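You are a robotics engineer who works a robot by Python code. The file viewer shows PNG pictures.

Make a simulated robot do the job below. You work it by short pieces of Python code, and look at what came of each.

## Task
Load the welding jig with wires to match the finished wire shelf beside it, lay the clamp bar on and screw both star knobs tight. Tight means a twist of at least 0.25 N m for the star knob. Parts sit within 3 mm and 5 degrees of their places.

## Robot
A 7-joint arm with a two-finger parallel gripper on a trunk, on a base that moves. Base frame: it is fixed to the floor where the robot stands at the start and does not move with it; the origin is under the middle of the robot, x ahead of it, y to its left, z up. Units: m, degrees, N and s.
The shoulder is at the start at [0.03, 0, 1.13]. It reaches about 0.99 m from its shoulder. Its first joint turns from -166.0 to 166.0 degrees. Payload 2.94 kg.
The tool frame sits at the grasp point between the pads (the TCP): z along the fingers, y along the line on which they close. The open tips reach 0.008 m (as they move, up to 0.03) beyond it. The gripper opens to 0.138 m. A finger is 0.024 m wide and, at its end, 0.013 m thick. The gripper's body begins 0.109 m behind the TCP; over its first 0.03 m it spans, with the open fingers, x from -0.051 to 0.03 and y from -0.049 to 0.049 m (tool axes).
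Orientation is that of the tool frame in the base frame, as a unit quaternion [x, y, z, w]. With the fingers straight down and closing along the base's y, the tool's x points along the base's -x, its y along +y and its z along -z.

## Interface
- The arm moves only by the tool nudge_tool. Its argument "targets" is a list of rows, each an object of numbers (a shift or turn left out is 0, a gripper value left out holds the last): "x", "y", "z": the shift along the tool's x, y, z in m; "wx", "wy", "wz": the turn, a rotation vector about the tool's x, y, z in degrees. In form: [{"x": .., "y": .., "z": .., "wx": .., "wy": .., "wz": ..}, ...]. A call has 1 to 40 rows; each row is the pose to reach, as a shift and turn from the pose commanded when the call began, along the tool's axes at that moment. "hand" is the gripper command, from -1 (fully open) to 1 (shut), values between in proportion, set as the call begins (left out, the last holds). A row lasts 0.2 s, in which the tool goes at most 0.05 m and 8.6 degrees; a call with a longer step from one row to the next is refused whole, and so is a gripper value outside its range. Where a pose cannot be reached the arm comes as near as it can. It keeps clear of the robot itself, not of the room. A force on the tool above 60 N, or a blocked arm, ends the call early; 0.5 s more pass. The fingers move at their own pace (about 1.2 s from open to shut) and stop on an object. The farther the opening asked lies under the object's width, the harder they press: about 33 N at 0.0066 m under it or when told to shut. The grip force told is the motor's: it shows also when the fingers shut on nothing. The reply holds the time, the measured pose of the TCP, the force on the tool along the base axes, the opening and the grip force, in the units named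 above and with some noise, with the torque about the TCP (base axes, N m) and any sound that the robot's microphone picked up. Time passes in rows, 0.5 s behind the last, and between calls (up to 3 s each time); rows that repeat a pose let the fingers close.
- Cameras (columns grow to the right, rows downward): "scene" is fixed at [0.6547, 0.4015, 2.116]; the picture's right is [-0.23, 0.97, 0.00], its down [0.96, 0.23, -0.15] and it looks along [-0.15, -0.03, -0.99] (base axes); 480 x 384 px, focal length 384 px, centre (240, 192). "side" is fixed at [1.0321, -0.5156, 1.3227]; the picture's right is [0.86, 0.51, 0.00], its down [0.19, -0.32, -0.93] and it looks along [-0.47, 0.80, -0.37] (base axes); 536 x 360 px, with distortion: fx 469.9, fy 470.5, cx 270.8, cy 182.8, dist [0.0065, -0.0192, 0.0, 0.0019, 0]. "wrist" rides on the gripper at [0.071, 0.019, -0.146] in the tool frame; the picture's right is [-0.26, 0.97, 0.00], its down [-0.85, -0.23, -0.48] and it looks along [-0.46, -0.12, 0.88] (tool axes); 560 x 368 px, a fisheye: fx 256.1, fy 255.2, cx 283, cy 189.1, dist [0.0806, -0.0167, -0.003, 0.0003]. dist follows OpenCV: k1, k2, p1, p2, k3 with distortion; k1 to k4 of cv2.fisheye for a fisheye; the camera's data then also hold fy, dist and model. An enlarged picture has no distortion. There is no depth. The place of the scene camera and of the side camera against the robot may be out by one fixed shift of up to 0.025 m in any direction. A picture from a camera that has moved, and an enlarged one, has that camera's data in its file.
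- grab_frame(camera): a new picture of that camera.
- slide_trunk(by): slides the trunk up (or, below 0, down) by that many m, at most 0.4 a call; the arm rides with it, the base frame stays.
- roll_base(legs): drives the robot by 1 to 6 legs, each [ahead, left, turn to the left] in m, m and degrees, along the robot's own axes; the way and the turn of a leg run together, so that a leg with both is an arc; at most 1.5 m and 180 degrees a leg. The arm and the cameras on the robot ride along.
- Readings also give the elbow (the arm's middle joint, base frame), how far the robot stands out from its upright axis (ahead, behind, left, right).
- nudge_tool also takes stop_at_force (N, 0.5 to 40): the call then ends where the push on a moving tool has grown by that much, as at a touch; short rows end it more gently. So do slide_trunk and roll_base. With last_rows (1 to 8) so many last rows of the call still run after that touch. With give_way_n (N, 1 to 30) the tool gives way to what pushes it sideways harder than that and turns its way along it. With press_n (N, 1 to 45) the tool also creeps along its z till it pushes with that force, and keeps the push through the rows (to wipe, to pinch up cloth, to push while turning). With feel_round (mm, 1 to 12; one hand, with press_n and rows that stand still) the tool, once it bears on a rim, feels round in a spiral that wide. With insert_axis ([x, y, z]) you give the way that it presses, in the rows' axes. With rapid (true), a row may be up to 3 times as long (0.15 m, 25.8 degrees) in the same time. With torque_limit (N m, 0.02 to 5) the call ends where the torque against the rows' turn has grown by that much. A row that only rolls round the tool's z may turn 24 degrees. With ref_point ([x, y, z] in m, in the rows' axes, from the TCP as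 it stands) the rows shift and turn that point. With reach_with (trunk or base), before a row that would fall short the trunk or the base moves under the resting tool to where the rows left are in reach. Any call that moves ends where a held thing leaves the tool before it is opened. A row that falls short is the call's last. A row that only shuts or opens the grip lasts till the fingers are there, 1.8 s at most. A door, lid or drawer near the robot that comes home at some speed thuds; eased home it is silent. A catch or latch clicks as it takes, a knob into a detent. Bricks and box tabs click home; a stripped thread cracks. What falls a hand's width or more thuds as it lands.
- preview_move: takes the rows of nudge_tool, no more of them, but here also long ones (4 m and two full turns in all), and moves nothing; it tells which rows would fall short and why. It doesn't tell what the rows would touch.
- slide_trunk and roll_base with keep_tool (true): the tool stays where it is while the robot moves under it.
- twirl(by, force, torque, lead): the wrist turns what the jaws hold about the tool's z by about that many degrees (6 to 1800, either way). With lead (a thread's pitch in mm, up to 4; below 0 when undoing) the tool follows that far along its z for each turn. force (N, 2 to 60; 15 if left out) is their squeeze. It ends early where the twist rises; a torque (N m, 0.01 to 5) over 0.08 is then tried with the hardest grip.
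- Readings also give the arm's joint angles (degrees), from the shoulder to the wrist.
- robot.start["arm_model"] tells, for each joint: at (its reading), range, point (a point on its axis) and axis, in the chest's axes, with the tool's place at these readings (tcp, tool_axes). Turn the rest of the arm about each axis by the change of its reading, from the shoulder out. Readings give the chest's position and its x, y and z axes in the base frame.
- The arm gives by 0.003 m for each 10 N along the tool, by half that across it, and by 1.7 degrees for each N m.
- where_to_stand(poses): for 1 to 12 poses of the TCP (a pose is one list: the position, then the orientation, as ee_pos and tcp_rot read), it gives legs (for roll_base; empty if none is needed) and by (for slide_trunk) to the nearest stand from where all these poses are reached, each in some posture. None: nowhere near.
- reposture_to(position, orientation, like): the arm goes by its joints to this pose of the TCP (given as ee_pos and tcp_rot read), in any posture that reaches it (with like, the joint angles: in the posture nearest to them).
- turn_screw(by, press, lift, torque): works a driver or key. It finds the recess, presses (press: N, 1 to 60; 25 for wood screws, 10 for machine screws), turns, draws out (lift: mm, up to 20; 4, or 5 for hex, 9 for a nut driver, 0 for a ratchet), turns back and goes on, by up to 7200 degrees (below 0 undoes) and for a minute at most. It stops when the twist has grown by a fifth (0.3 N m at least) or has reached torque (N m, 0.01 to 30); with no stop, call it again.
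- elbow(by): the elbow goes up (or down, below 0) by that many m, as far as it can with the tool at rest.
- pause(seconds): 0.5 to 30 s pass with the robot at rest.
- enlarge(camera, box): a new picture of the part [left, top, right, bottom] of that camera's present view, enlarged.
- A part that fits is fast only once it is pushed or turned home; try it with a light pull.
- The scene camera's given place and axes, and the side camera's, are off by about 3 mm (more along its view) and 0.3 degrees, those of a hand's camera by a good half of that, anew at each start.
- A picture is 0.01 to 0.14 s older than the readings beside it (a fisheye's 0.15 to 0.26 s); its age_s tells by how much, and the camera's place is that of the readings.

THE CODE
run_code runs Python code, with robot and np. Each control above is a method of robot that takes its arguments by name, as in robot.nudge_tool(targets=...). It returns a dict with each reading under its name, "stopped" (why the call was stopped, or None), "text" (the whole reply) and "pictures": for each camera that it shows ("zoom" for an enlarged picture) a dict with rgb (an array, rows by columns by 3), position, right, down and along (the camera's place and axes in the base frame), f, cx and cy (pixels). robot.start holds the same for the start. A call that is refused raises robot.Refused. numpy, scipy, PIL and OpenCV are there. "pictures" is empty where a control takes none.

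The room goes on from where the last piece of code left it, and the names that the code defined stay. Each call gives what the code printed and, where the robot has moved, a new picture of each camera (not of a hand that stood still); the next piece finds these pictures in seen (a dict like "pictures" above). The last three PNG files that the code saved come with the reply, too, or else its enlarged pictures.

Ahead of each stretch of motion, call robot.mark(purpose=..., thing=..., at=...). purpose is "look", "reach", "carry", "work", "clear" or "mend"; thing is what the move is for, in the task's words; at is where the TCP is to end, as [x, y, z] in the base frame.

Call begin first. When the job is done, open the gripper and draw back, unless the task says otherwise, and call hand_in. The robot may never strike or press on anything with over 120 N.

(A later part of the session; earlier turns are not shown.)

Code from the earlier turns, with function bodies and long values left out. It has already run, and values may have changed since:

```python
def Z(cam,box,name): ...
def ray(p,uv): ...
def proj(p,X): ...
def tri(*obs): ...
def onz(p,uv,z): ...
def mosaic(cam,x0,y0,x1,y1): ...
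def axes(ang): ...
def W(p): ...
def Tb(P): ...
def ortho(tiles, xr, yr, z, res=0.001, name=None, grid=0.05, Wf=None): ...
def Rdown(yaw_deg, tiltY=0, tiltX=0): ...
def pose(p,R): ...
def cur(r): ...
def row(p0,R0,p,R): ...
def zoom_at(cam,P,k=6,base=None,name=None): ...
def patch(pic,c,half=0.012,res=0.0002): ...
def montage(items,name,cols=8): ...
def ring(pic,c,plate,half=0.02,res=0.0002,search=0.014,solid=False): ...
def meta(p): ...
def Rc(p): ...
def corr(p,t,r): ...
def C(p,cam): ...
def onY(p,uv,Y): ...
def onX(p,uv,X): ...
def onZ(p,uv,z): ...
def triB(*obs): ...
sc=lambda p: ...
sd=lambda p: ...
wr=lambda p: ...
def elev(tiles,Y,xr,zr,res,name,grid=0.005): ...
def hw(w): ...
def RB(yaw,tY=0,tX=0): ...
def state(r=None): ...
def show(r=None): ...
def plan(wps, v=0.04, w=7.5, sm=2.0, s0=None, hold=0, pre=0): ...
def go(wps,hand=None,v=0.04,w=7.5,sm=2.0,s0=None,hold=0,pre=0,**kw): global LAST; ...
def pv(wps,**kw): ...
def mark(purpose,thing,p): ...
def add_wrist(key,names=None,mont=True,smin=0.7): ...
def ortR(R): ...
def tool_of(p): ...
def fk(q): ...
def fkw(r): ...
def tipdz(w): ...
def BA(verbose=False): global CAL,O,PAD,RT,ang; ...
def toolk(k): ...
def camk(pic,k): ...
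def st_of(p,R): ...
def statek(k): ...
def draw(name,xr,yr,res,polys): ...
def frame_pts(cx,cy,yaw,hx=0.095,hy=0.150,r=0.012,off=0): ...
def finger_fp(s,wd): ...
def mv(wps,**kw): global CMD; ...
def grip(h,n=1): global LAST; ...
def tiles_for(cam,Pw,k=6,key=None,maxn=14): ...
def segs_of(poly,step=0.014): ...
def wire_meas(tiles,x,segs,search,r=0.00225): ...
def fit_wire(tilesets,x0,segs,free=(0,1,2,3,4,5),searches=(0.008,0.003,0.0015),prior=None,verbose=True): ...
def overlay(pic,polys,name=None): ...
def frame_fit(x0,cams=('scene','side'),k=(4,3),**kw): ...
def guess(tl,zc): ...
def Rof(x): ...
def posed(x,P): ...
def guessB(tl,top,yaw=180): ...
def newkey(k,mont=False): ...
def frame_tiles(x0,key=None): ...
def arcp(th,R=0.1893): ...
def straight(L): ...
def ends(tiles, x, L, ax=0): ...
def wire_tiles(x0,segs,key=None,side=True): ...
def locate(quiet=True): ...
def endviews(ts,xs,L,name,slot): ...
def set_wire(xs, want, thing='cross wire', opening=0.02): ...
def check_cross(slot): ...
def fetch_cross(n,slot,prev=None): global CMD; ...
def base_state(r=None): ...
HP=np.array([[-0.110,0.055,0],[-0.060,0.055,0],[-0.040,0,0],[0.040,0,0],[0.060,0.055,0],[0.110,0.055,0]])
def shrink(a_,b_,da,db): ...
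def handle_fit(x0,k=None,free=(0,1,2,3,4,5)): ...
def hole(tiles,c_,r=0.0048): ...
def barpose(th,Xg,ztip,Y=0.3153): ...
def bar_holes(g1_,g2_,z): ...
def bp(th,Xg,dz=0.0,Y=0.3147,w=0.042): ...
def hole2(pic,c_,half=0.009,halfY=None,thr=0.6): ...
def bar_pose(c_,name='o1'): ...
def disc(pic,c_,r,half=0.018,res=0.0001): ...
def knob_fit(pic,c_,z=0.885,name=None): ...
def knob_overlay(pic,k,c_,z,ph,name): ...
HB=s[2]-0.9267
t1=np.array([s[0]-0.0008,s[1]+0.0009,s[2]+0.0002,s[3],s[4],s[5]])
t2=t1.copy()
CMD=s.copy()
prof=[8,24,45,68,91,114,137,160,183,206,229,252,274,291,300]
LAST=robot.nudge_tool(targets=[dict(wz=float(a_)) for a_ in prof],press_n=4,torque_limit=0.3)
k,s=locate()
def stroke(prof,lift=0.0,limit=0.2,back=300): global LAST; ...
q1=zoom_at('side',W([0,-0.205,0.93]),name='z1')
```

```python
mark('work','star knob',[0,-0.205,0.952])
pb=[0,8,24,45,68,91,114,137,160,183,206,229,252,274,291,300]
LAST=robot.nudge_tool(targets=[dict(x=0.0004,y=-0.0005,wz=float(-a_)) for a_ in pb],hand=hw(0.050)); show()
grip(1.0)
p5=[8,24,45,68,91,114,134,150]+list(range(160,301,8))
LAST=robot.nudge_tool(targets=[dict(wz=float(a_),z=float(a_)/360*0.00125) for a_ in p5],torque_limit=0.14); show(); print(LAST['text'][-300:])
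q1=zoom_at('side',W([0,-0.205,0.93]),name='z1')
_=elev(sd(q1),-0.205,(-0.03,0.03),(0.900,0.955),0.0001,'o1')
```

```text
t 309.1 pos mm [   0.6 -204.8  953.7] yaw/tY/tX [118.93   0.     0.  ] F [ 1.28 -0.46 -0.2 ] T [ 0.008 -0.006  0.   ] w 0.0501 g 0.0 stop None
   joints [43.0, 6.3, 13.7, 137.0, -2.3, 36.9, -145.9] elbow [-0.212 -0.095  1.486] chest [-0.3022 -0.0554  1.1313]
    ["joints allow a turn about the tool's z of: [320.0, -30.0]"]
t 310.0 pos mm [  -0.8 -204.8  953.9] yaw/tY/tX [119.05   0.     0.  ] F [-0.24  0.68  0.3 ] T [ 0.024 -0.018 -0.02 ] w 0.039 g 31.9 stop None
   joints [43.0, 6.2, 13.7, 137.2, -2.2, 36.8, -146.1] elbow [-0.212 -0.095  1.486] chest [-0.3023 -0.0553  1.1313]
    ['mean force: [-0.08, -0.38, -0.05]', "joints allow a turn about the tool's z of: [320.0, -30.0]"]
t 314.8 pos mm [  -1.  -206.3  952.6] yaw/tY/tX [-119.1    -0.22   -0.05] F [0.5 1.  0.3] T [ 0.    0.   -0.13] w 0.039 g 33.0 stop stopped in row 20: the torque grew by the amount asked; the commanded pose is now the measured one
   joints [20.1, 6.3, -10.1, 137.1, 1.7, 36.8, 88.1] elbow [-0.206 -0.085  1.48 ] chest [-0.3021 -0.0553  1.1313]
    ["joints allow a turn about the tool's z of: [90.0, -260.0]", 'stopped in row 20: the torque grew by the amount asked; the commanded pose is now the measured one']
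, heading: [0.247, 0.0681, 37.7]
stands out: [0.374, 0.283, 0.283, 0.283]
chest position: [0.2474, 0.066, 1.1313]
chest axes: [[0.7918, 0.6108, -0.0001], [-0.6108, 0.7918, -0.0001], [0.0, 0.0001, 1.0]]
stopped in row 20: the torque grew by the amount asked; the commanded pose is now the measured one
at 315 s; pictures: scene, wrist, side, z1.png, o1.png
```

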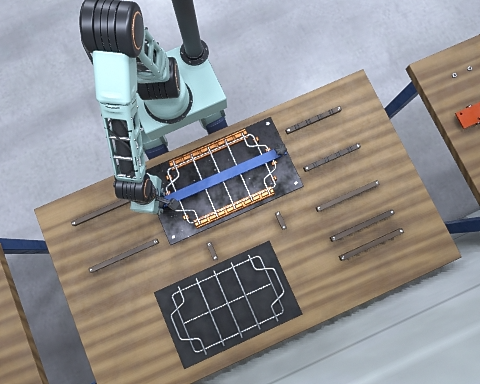

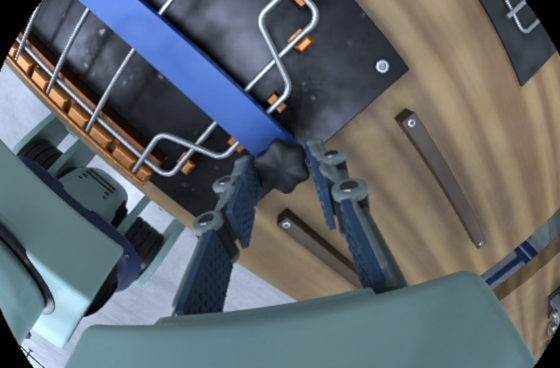

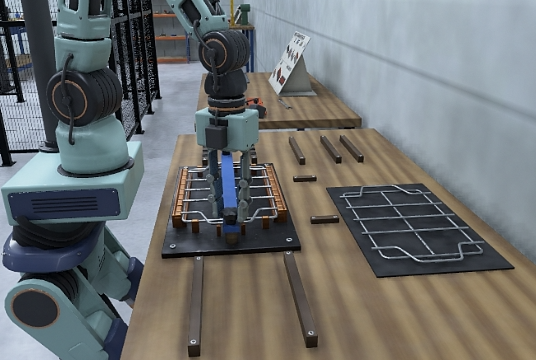

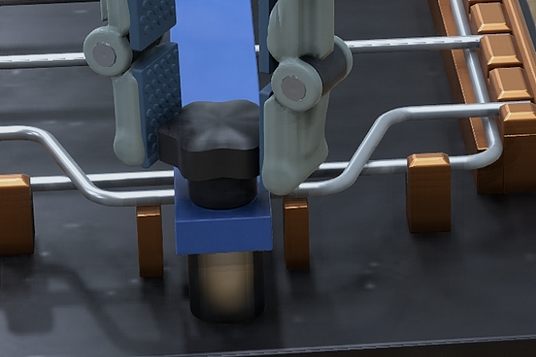

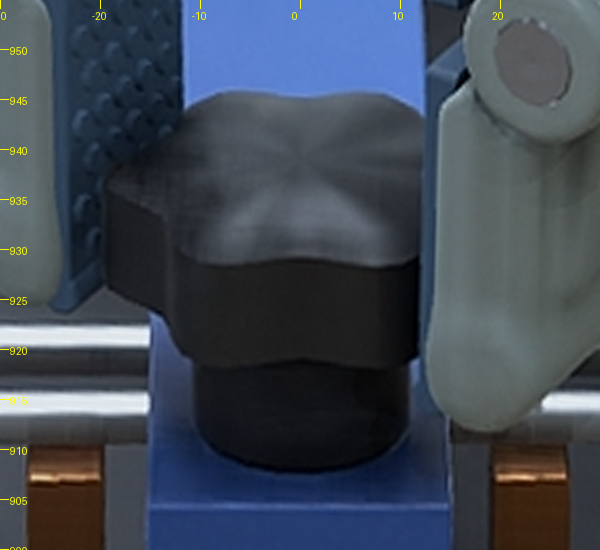

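```python
mark('work','star knob',[0,-0.205,0.952])
LAST=robot.nudge_tool(targets=[dict(wz=float(a_),z=float(a_)/360*0.00125) for a_ in np.arange(3,70,3)],torque_limit=0.26); show()
q2=Z('wrist',[215,100,355,240],'z2')
```

```text
t 320.1 pos mm [  -1.1 -206.1  952.6] yaw/tY/tX [-146.11   -0.23    0.01] F [-0.02  0.64 -0.2 ] T [-0.016 -0.038 -0.19 ] w 0.039 g 32.0 stop stopped in row 10: the torque grew by the amount asked; the commanded pose is now the measured one
   joints [17.4, 6.4, -12.9, 137.0, 2.1, 36.9, 114.9] elbow [-0.202 -0.085  1.485] chest [-0.3023 -0.0553  1.1313]
    ["joints allow a turn about the tool's z of: [60.0, -290.0]", 'stopped in row 10: the torque grew by the amount asked; the commanded pose is now the measured one']
z2 (560, 560, 3) {'position': array([0.6192, 0.1887, 1.0981]), 'right': array([ 0.8259, -0.5639, -0.0014]), 'down': array([-0.4942, -0.7249,  0.4798]), 'along': array([-0.2716, -0.3956, -0.8773]), 'f': 972.4, 'cx': 271.7, 'cy': 358.7, 'age_s': 0.229}
at 320 s; pictures: scene, wrist, side, z2.png
```

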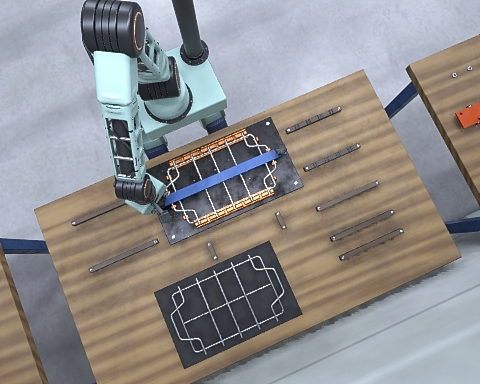

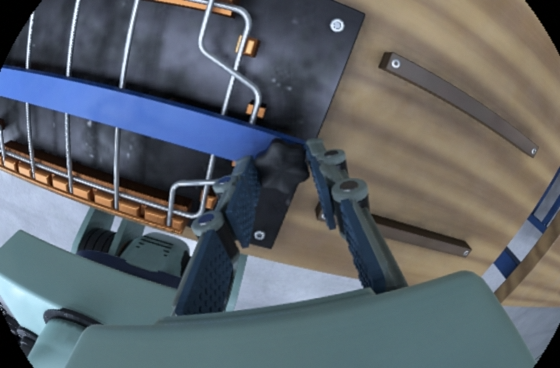

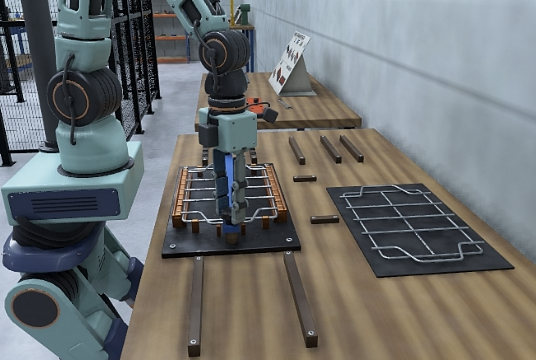

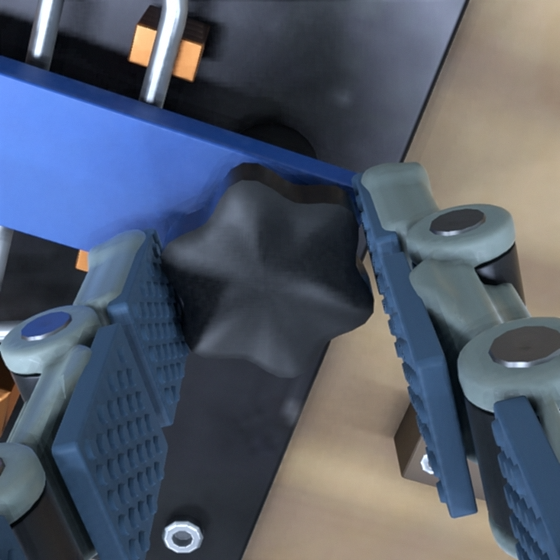

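```python
mark('work','star knob',[0,-0.205,0.952])
LAST=robot.twirl(by=45,lead=1.25,torque=0.38,force=33); show()
q2=Z('wrist',[215,100,355,240],'z2')
```

```text
t 337.4 pos mm [  -1.1 -206.   952.6] yaw/tY/tX [-170.64   -0.25   -0.06] F [1.32 0.26 0.1 ] T [ 0.008 -0.006 -0.02 ] w 0.0569 g 0.1 stop the twist at the wrist rose to the torque asked for
   joints [14.8, 6.5, -15.6, 137.0, 2.7, 37.0, 138.8] elbow [-0.2   -0.079  1.485] chest [-0.3023 -0.0553  1.1313]
    ['mean force: [-0.01, 0.29, -0.05]', 'fingers rolled: 16.0', 'strokes: 2', 'stopped: the twist at the wrist rose to the torque asked for']
z2 (560, 560, 3) {'position': array([0.6421, 0.1662, 1.0978]), 'right': array([ 0.5186, -0.855 ,  0.001 ]), 'down': array([-0.7498, -0.4542,  0.4812]), 'along': array([-0.4109, -0.2502, -0.8767]), 'f': 972.4, 'cx': 271.7, 'cy': 358.7, 'age_s': 0.228}
at 337 s; pictures: scene, wrist, side, z2.png
```

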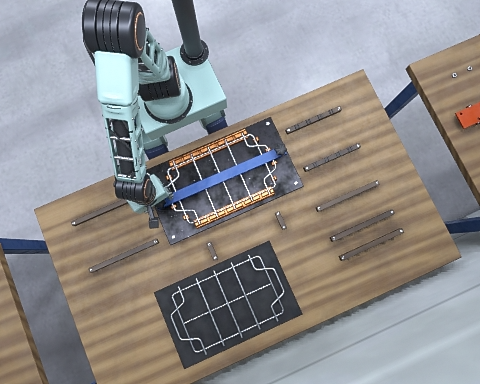

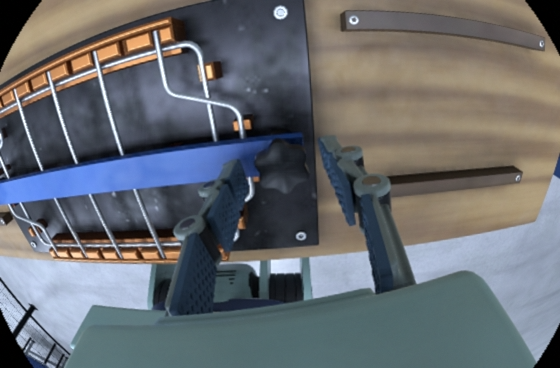

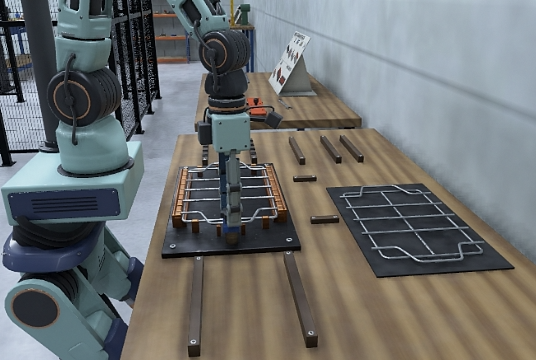

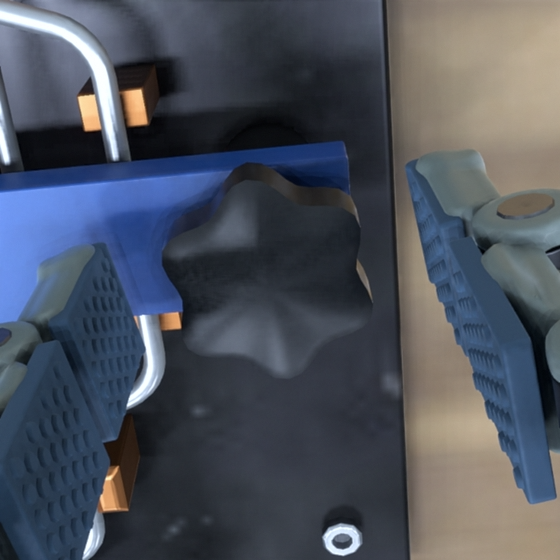

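```python
CMD=state()
wp=[[CMD[0],CMD[1],1.0,CMD[3],0,0,0.025],[-0.03,-0.36,1.10,CMD[3]]]
mark('clear','star knob',wp[-1]); mv(wp)
tl=tiles_for('scene',W([[x,y,0.9] for x in(-0.11,-0.05,0,0.05,0.11) for y in np.arange(-0.23,0.24,0.04)]),k=6,maxn=20)
xr,yr=(-0.13,0.13),(-0.24,0.24); res=0.00035
_=ortho(tl,xr,yr,0.897,res,'o1',0.02)
polys=[(frame_pts(0,0,0),(255,0,0)),([[0,-.1465],[0,.1465]],(255,0,0))]+[([[-.11,y],[.11,y]],(255,0,0)) for y in(-.06,0,.06)]+[(posed([0,-0.175,0,0,0,0],HP),(255,0,0)),(posed([0,0.175,0,0,0,180],HP),(255,0,0))]
draw('o1',xr,yr,res,polys)
for sl in(-0.06,0,0.06): check_cross(sl)
q1=Z('side',[155,140,305,260],'z1'); q2=Z('scene',[30,60,470,384],'z2')
```

```text
t 339.8 pos mm [ -28.6 -359.5 1098.7] yaw/tY/tX [-170.53    0.03    0.11] F [ 0.   0.  -0.1] T [-0.016  0.012  0.   ] w 0.0569 g 0.1 stop None
   joints [26.2, 4.1, -27.1, 111.2, 2.0, 65.4, 117.1] elbow [-0.225 -0.093  1.489] chest [-0.3024 -0.0552  1.1313]
    ["joints allow a turn about the tool's z of: [50.0, -290.0]"]
   reading-CMD [ 1.4  0.5 -1.3] [0.11 0.03 0.11]
fit [  0.   -59.64 898.18] [ 0.   -0.25 -0.24] n [15, 15] inl 20 / 27 med 0.13
seated [[-109.9981  -59.1884  897.7103]
 [ 109.9981  -60.0911  898.6564]]
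fit [  0.    -0.12 898.67] [ 0.   -0.26 -0.05] n [15, 15] inl 24 / 27 med 0.05
seated [[-109.9989   -0.0325  898.1771]
 [ 109.9989   -0.2087  899.16  ]]
fit [  0.    59.9  898.81] [ 0.   -0.1  -0.04] n [15, 15] inl 21 / 24 med 0.05
seated [[-109.9998   59.9823  898.6307]
 [ 109.9998   59.8238  898.9982]]
z1 (357, 536, 3) {'position': array([ 1.0321, -0.5156,  1.3227]), 'right': array([0.8591, 0.5118, 0.    ]), 'down': array([ 0.1913, -0.3211, -0.9275]), 'along': array([-0.4747,  0.7969, -0.3737]), 'f': 1400.2, 'cx': 389.8, 'cy': 127.4, 'age_s': 0.113}
z2 (384, 480, 3) {'position': array([0.6547, 0.4015, 2.116 ]), 'right': array([-0.23  ,  0.9732,  0.    ]), 'down': array([ 0.962 ,  0.2274, -0.1509]), 'along': array([-0.1469, -0.0347, -0.9885]), 'f': 419.4, 'cx': 229.1, 'cy': 174.5, 'age_s': 0.084}
at 340 s; pictures: scene, wrist, side, o1.png, z1.png, z2.png
```

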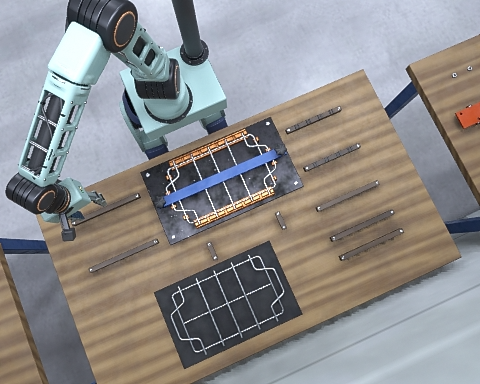

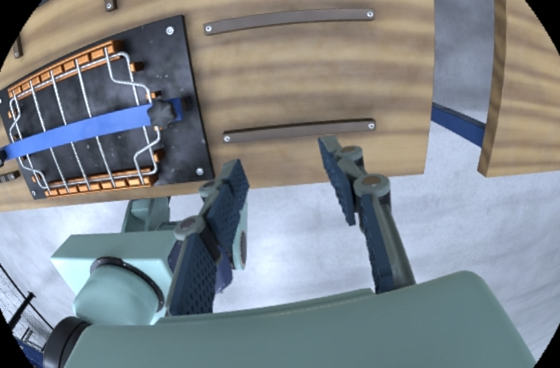

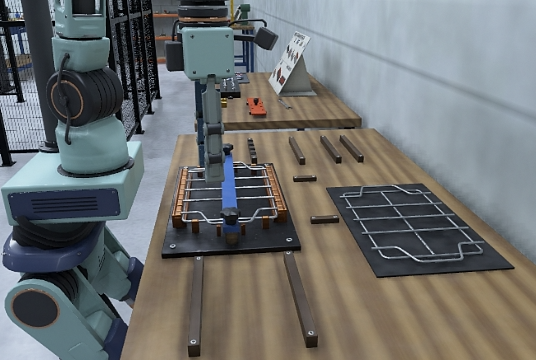

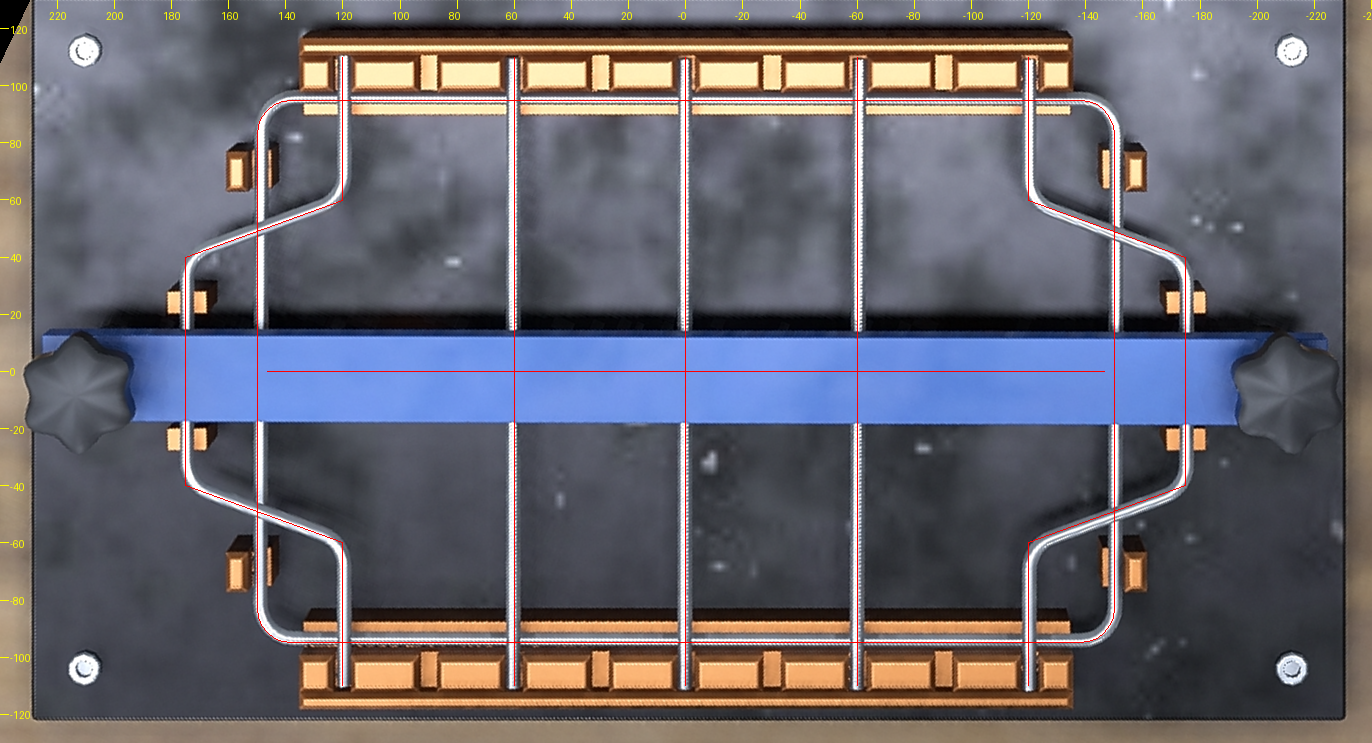

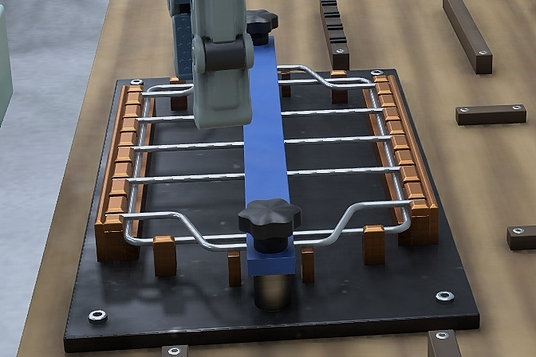

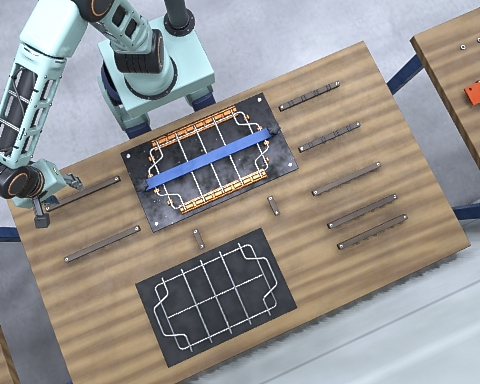

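Request:
hand_in()

```text
Handed in.
```

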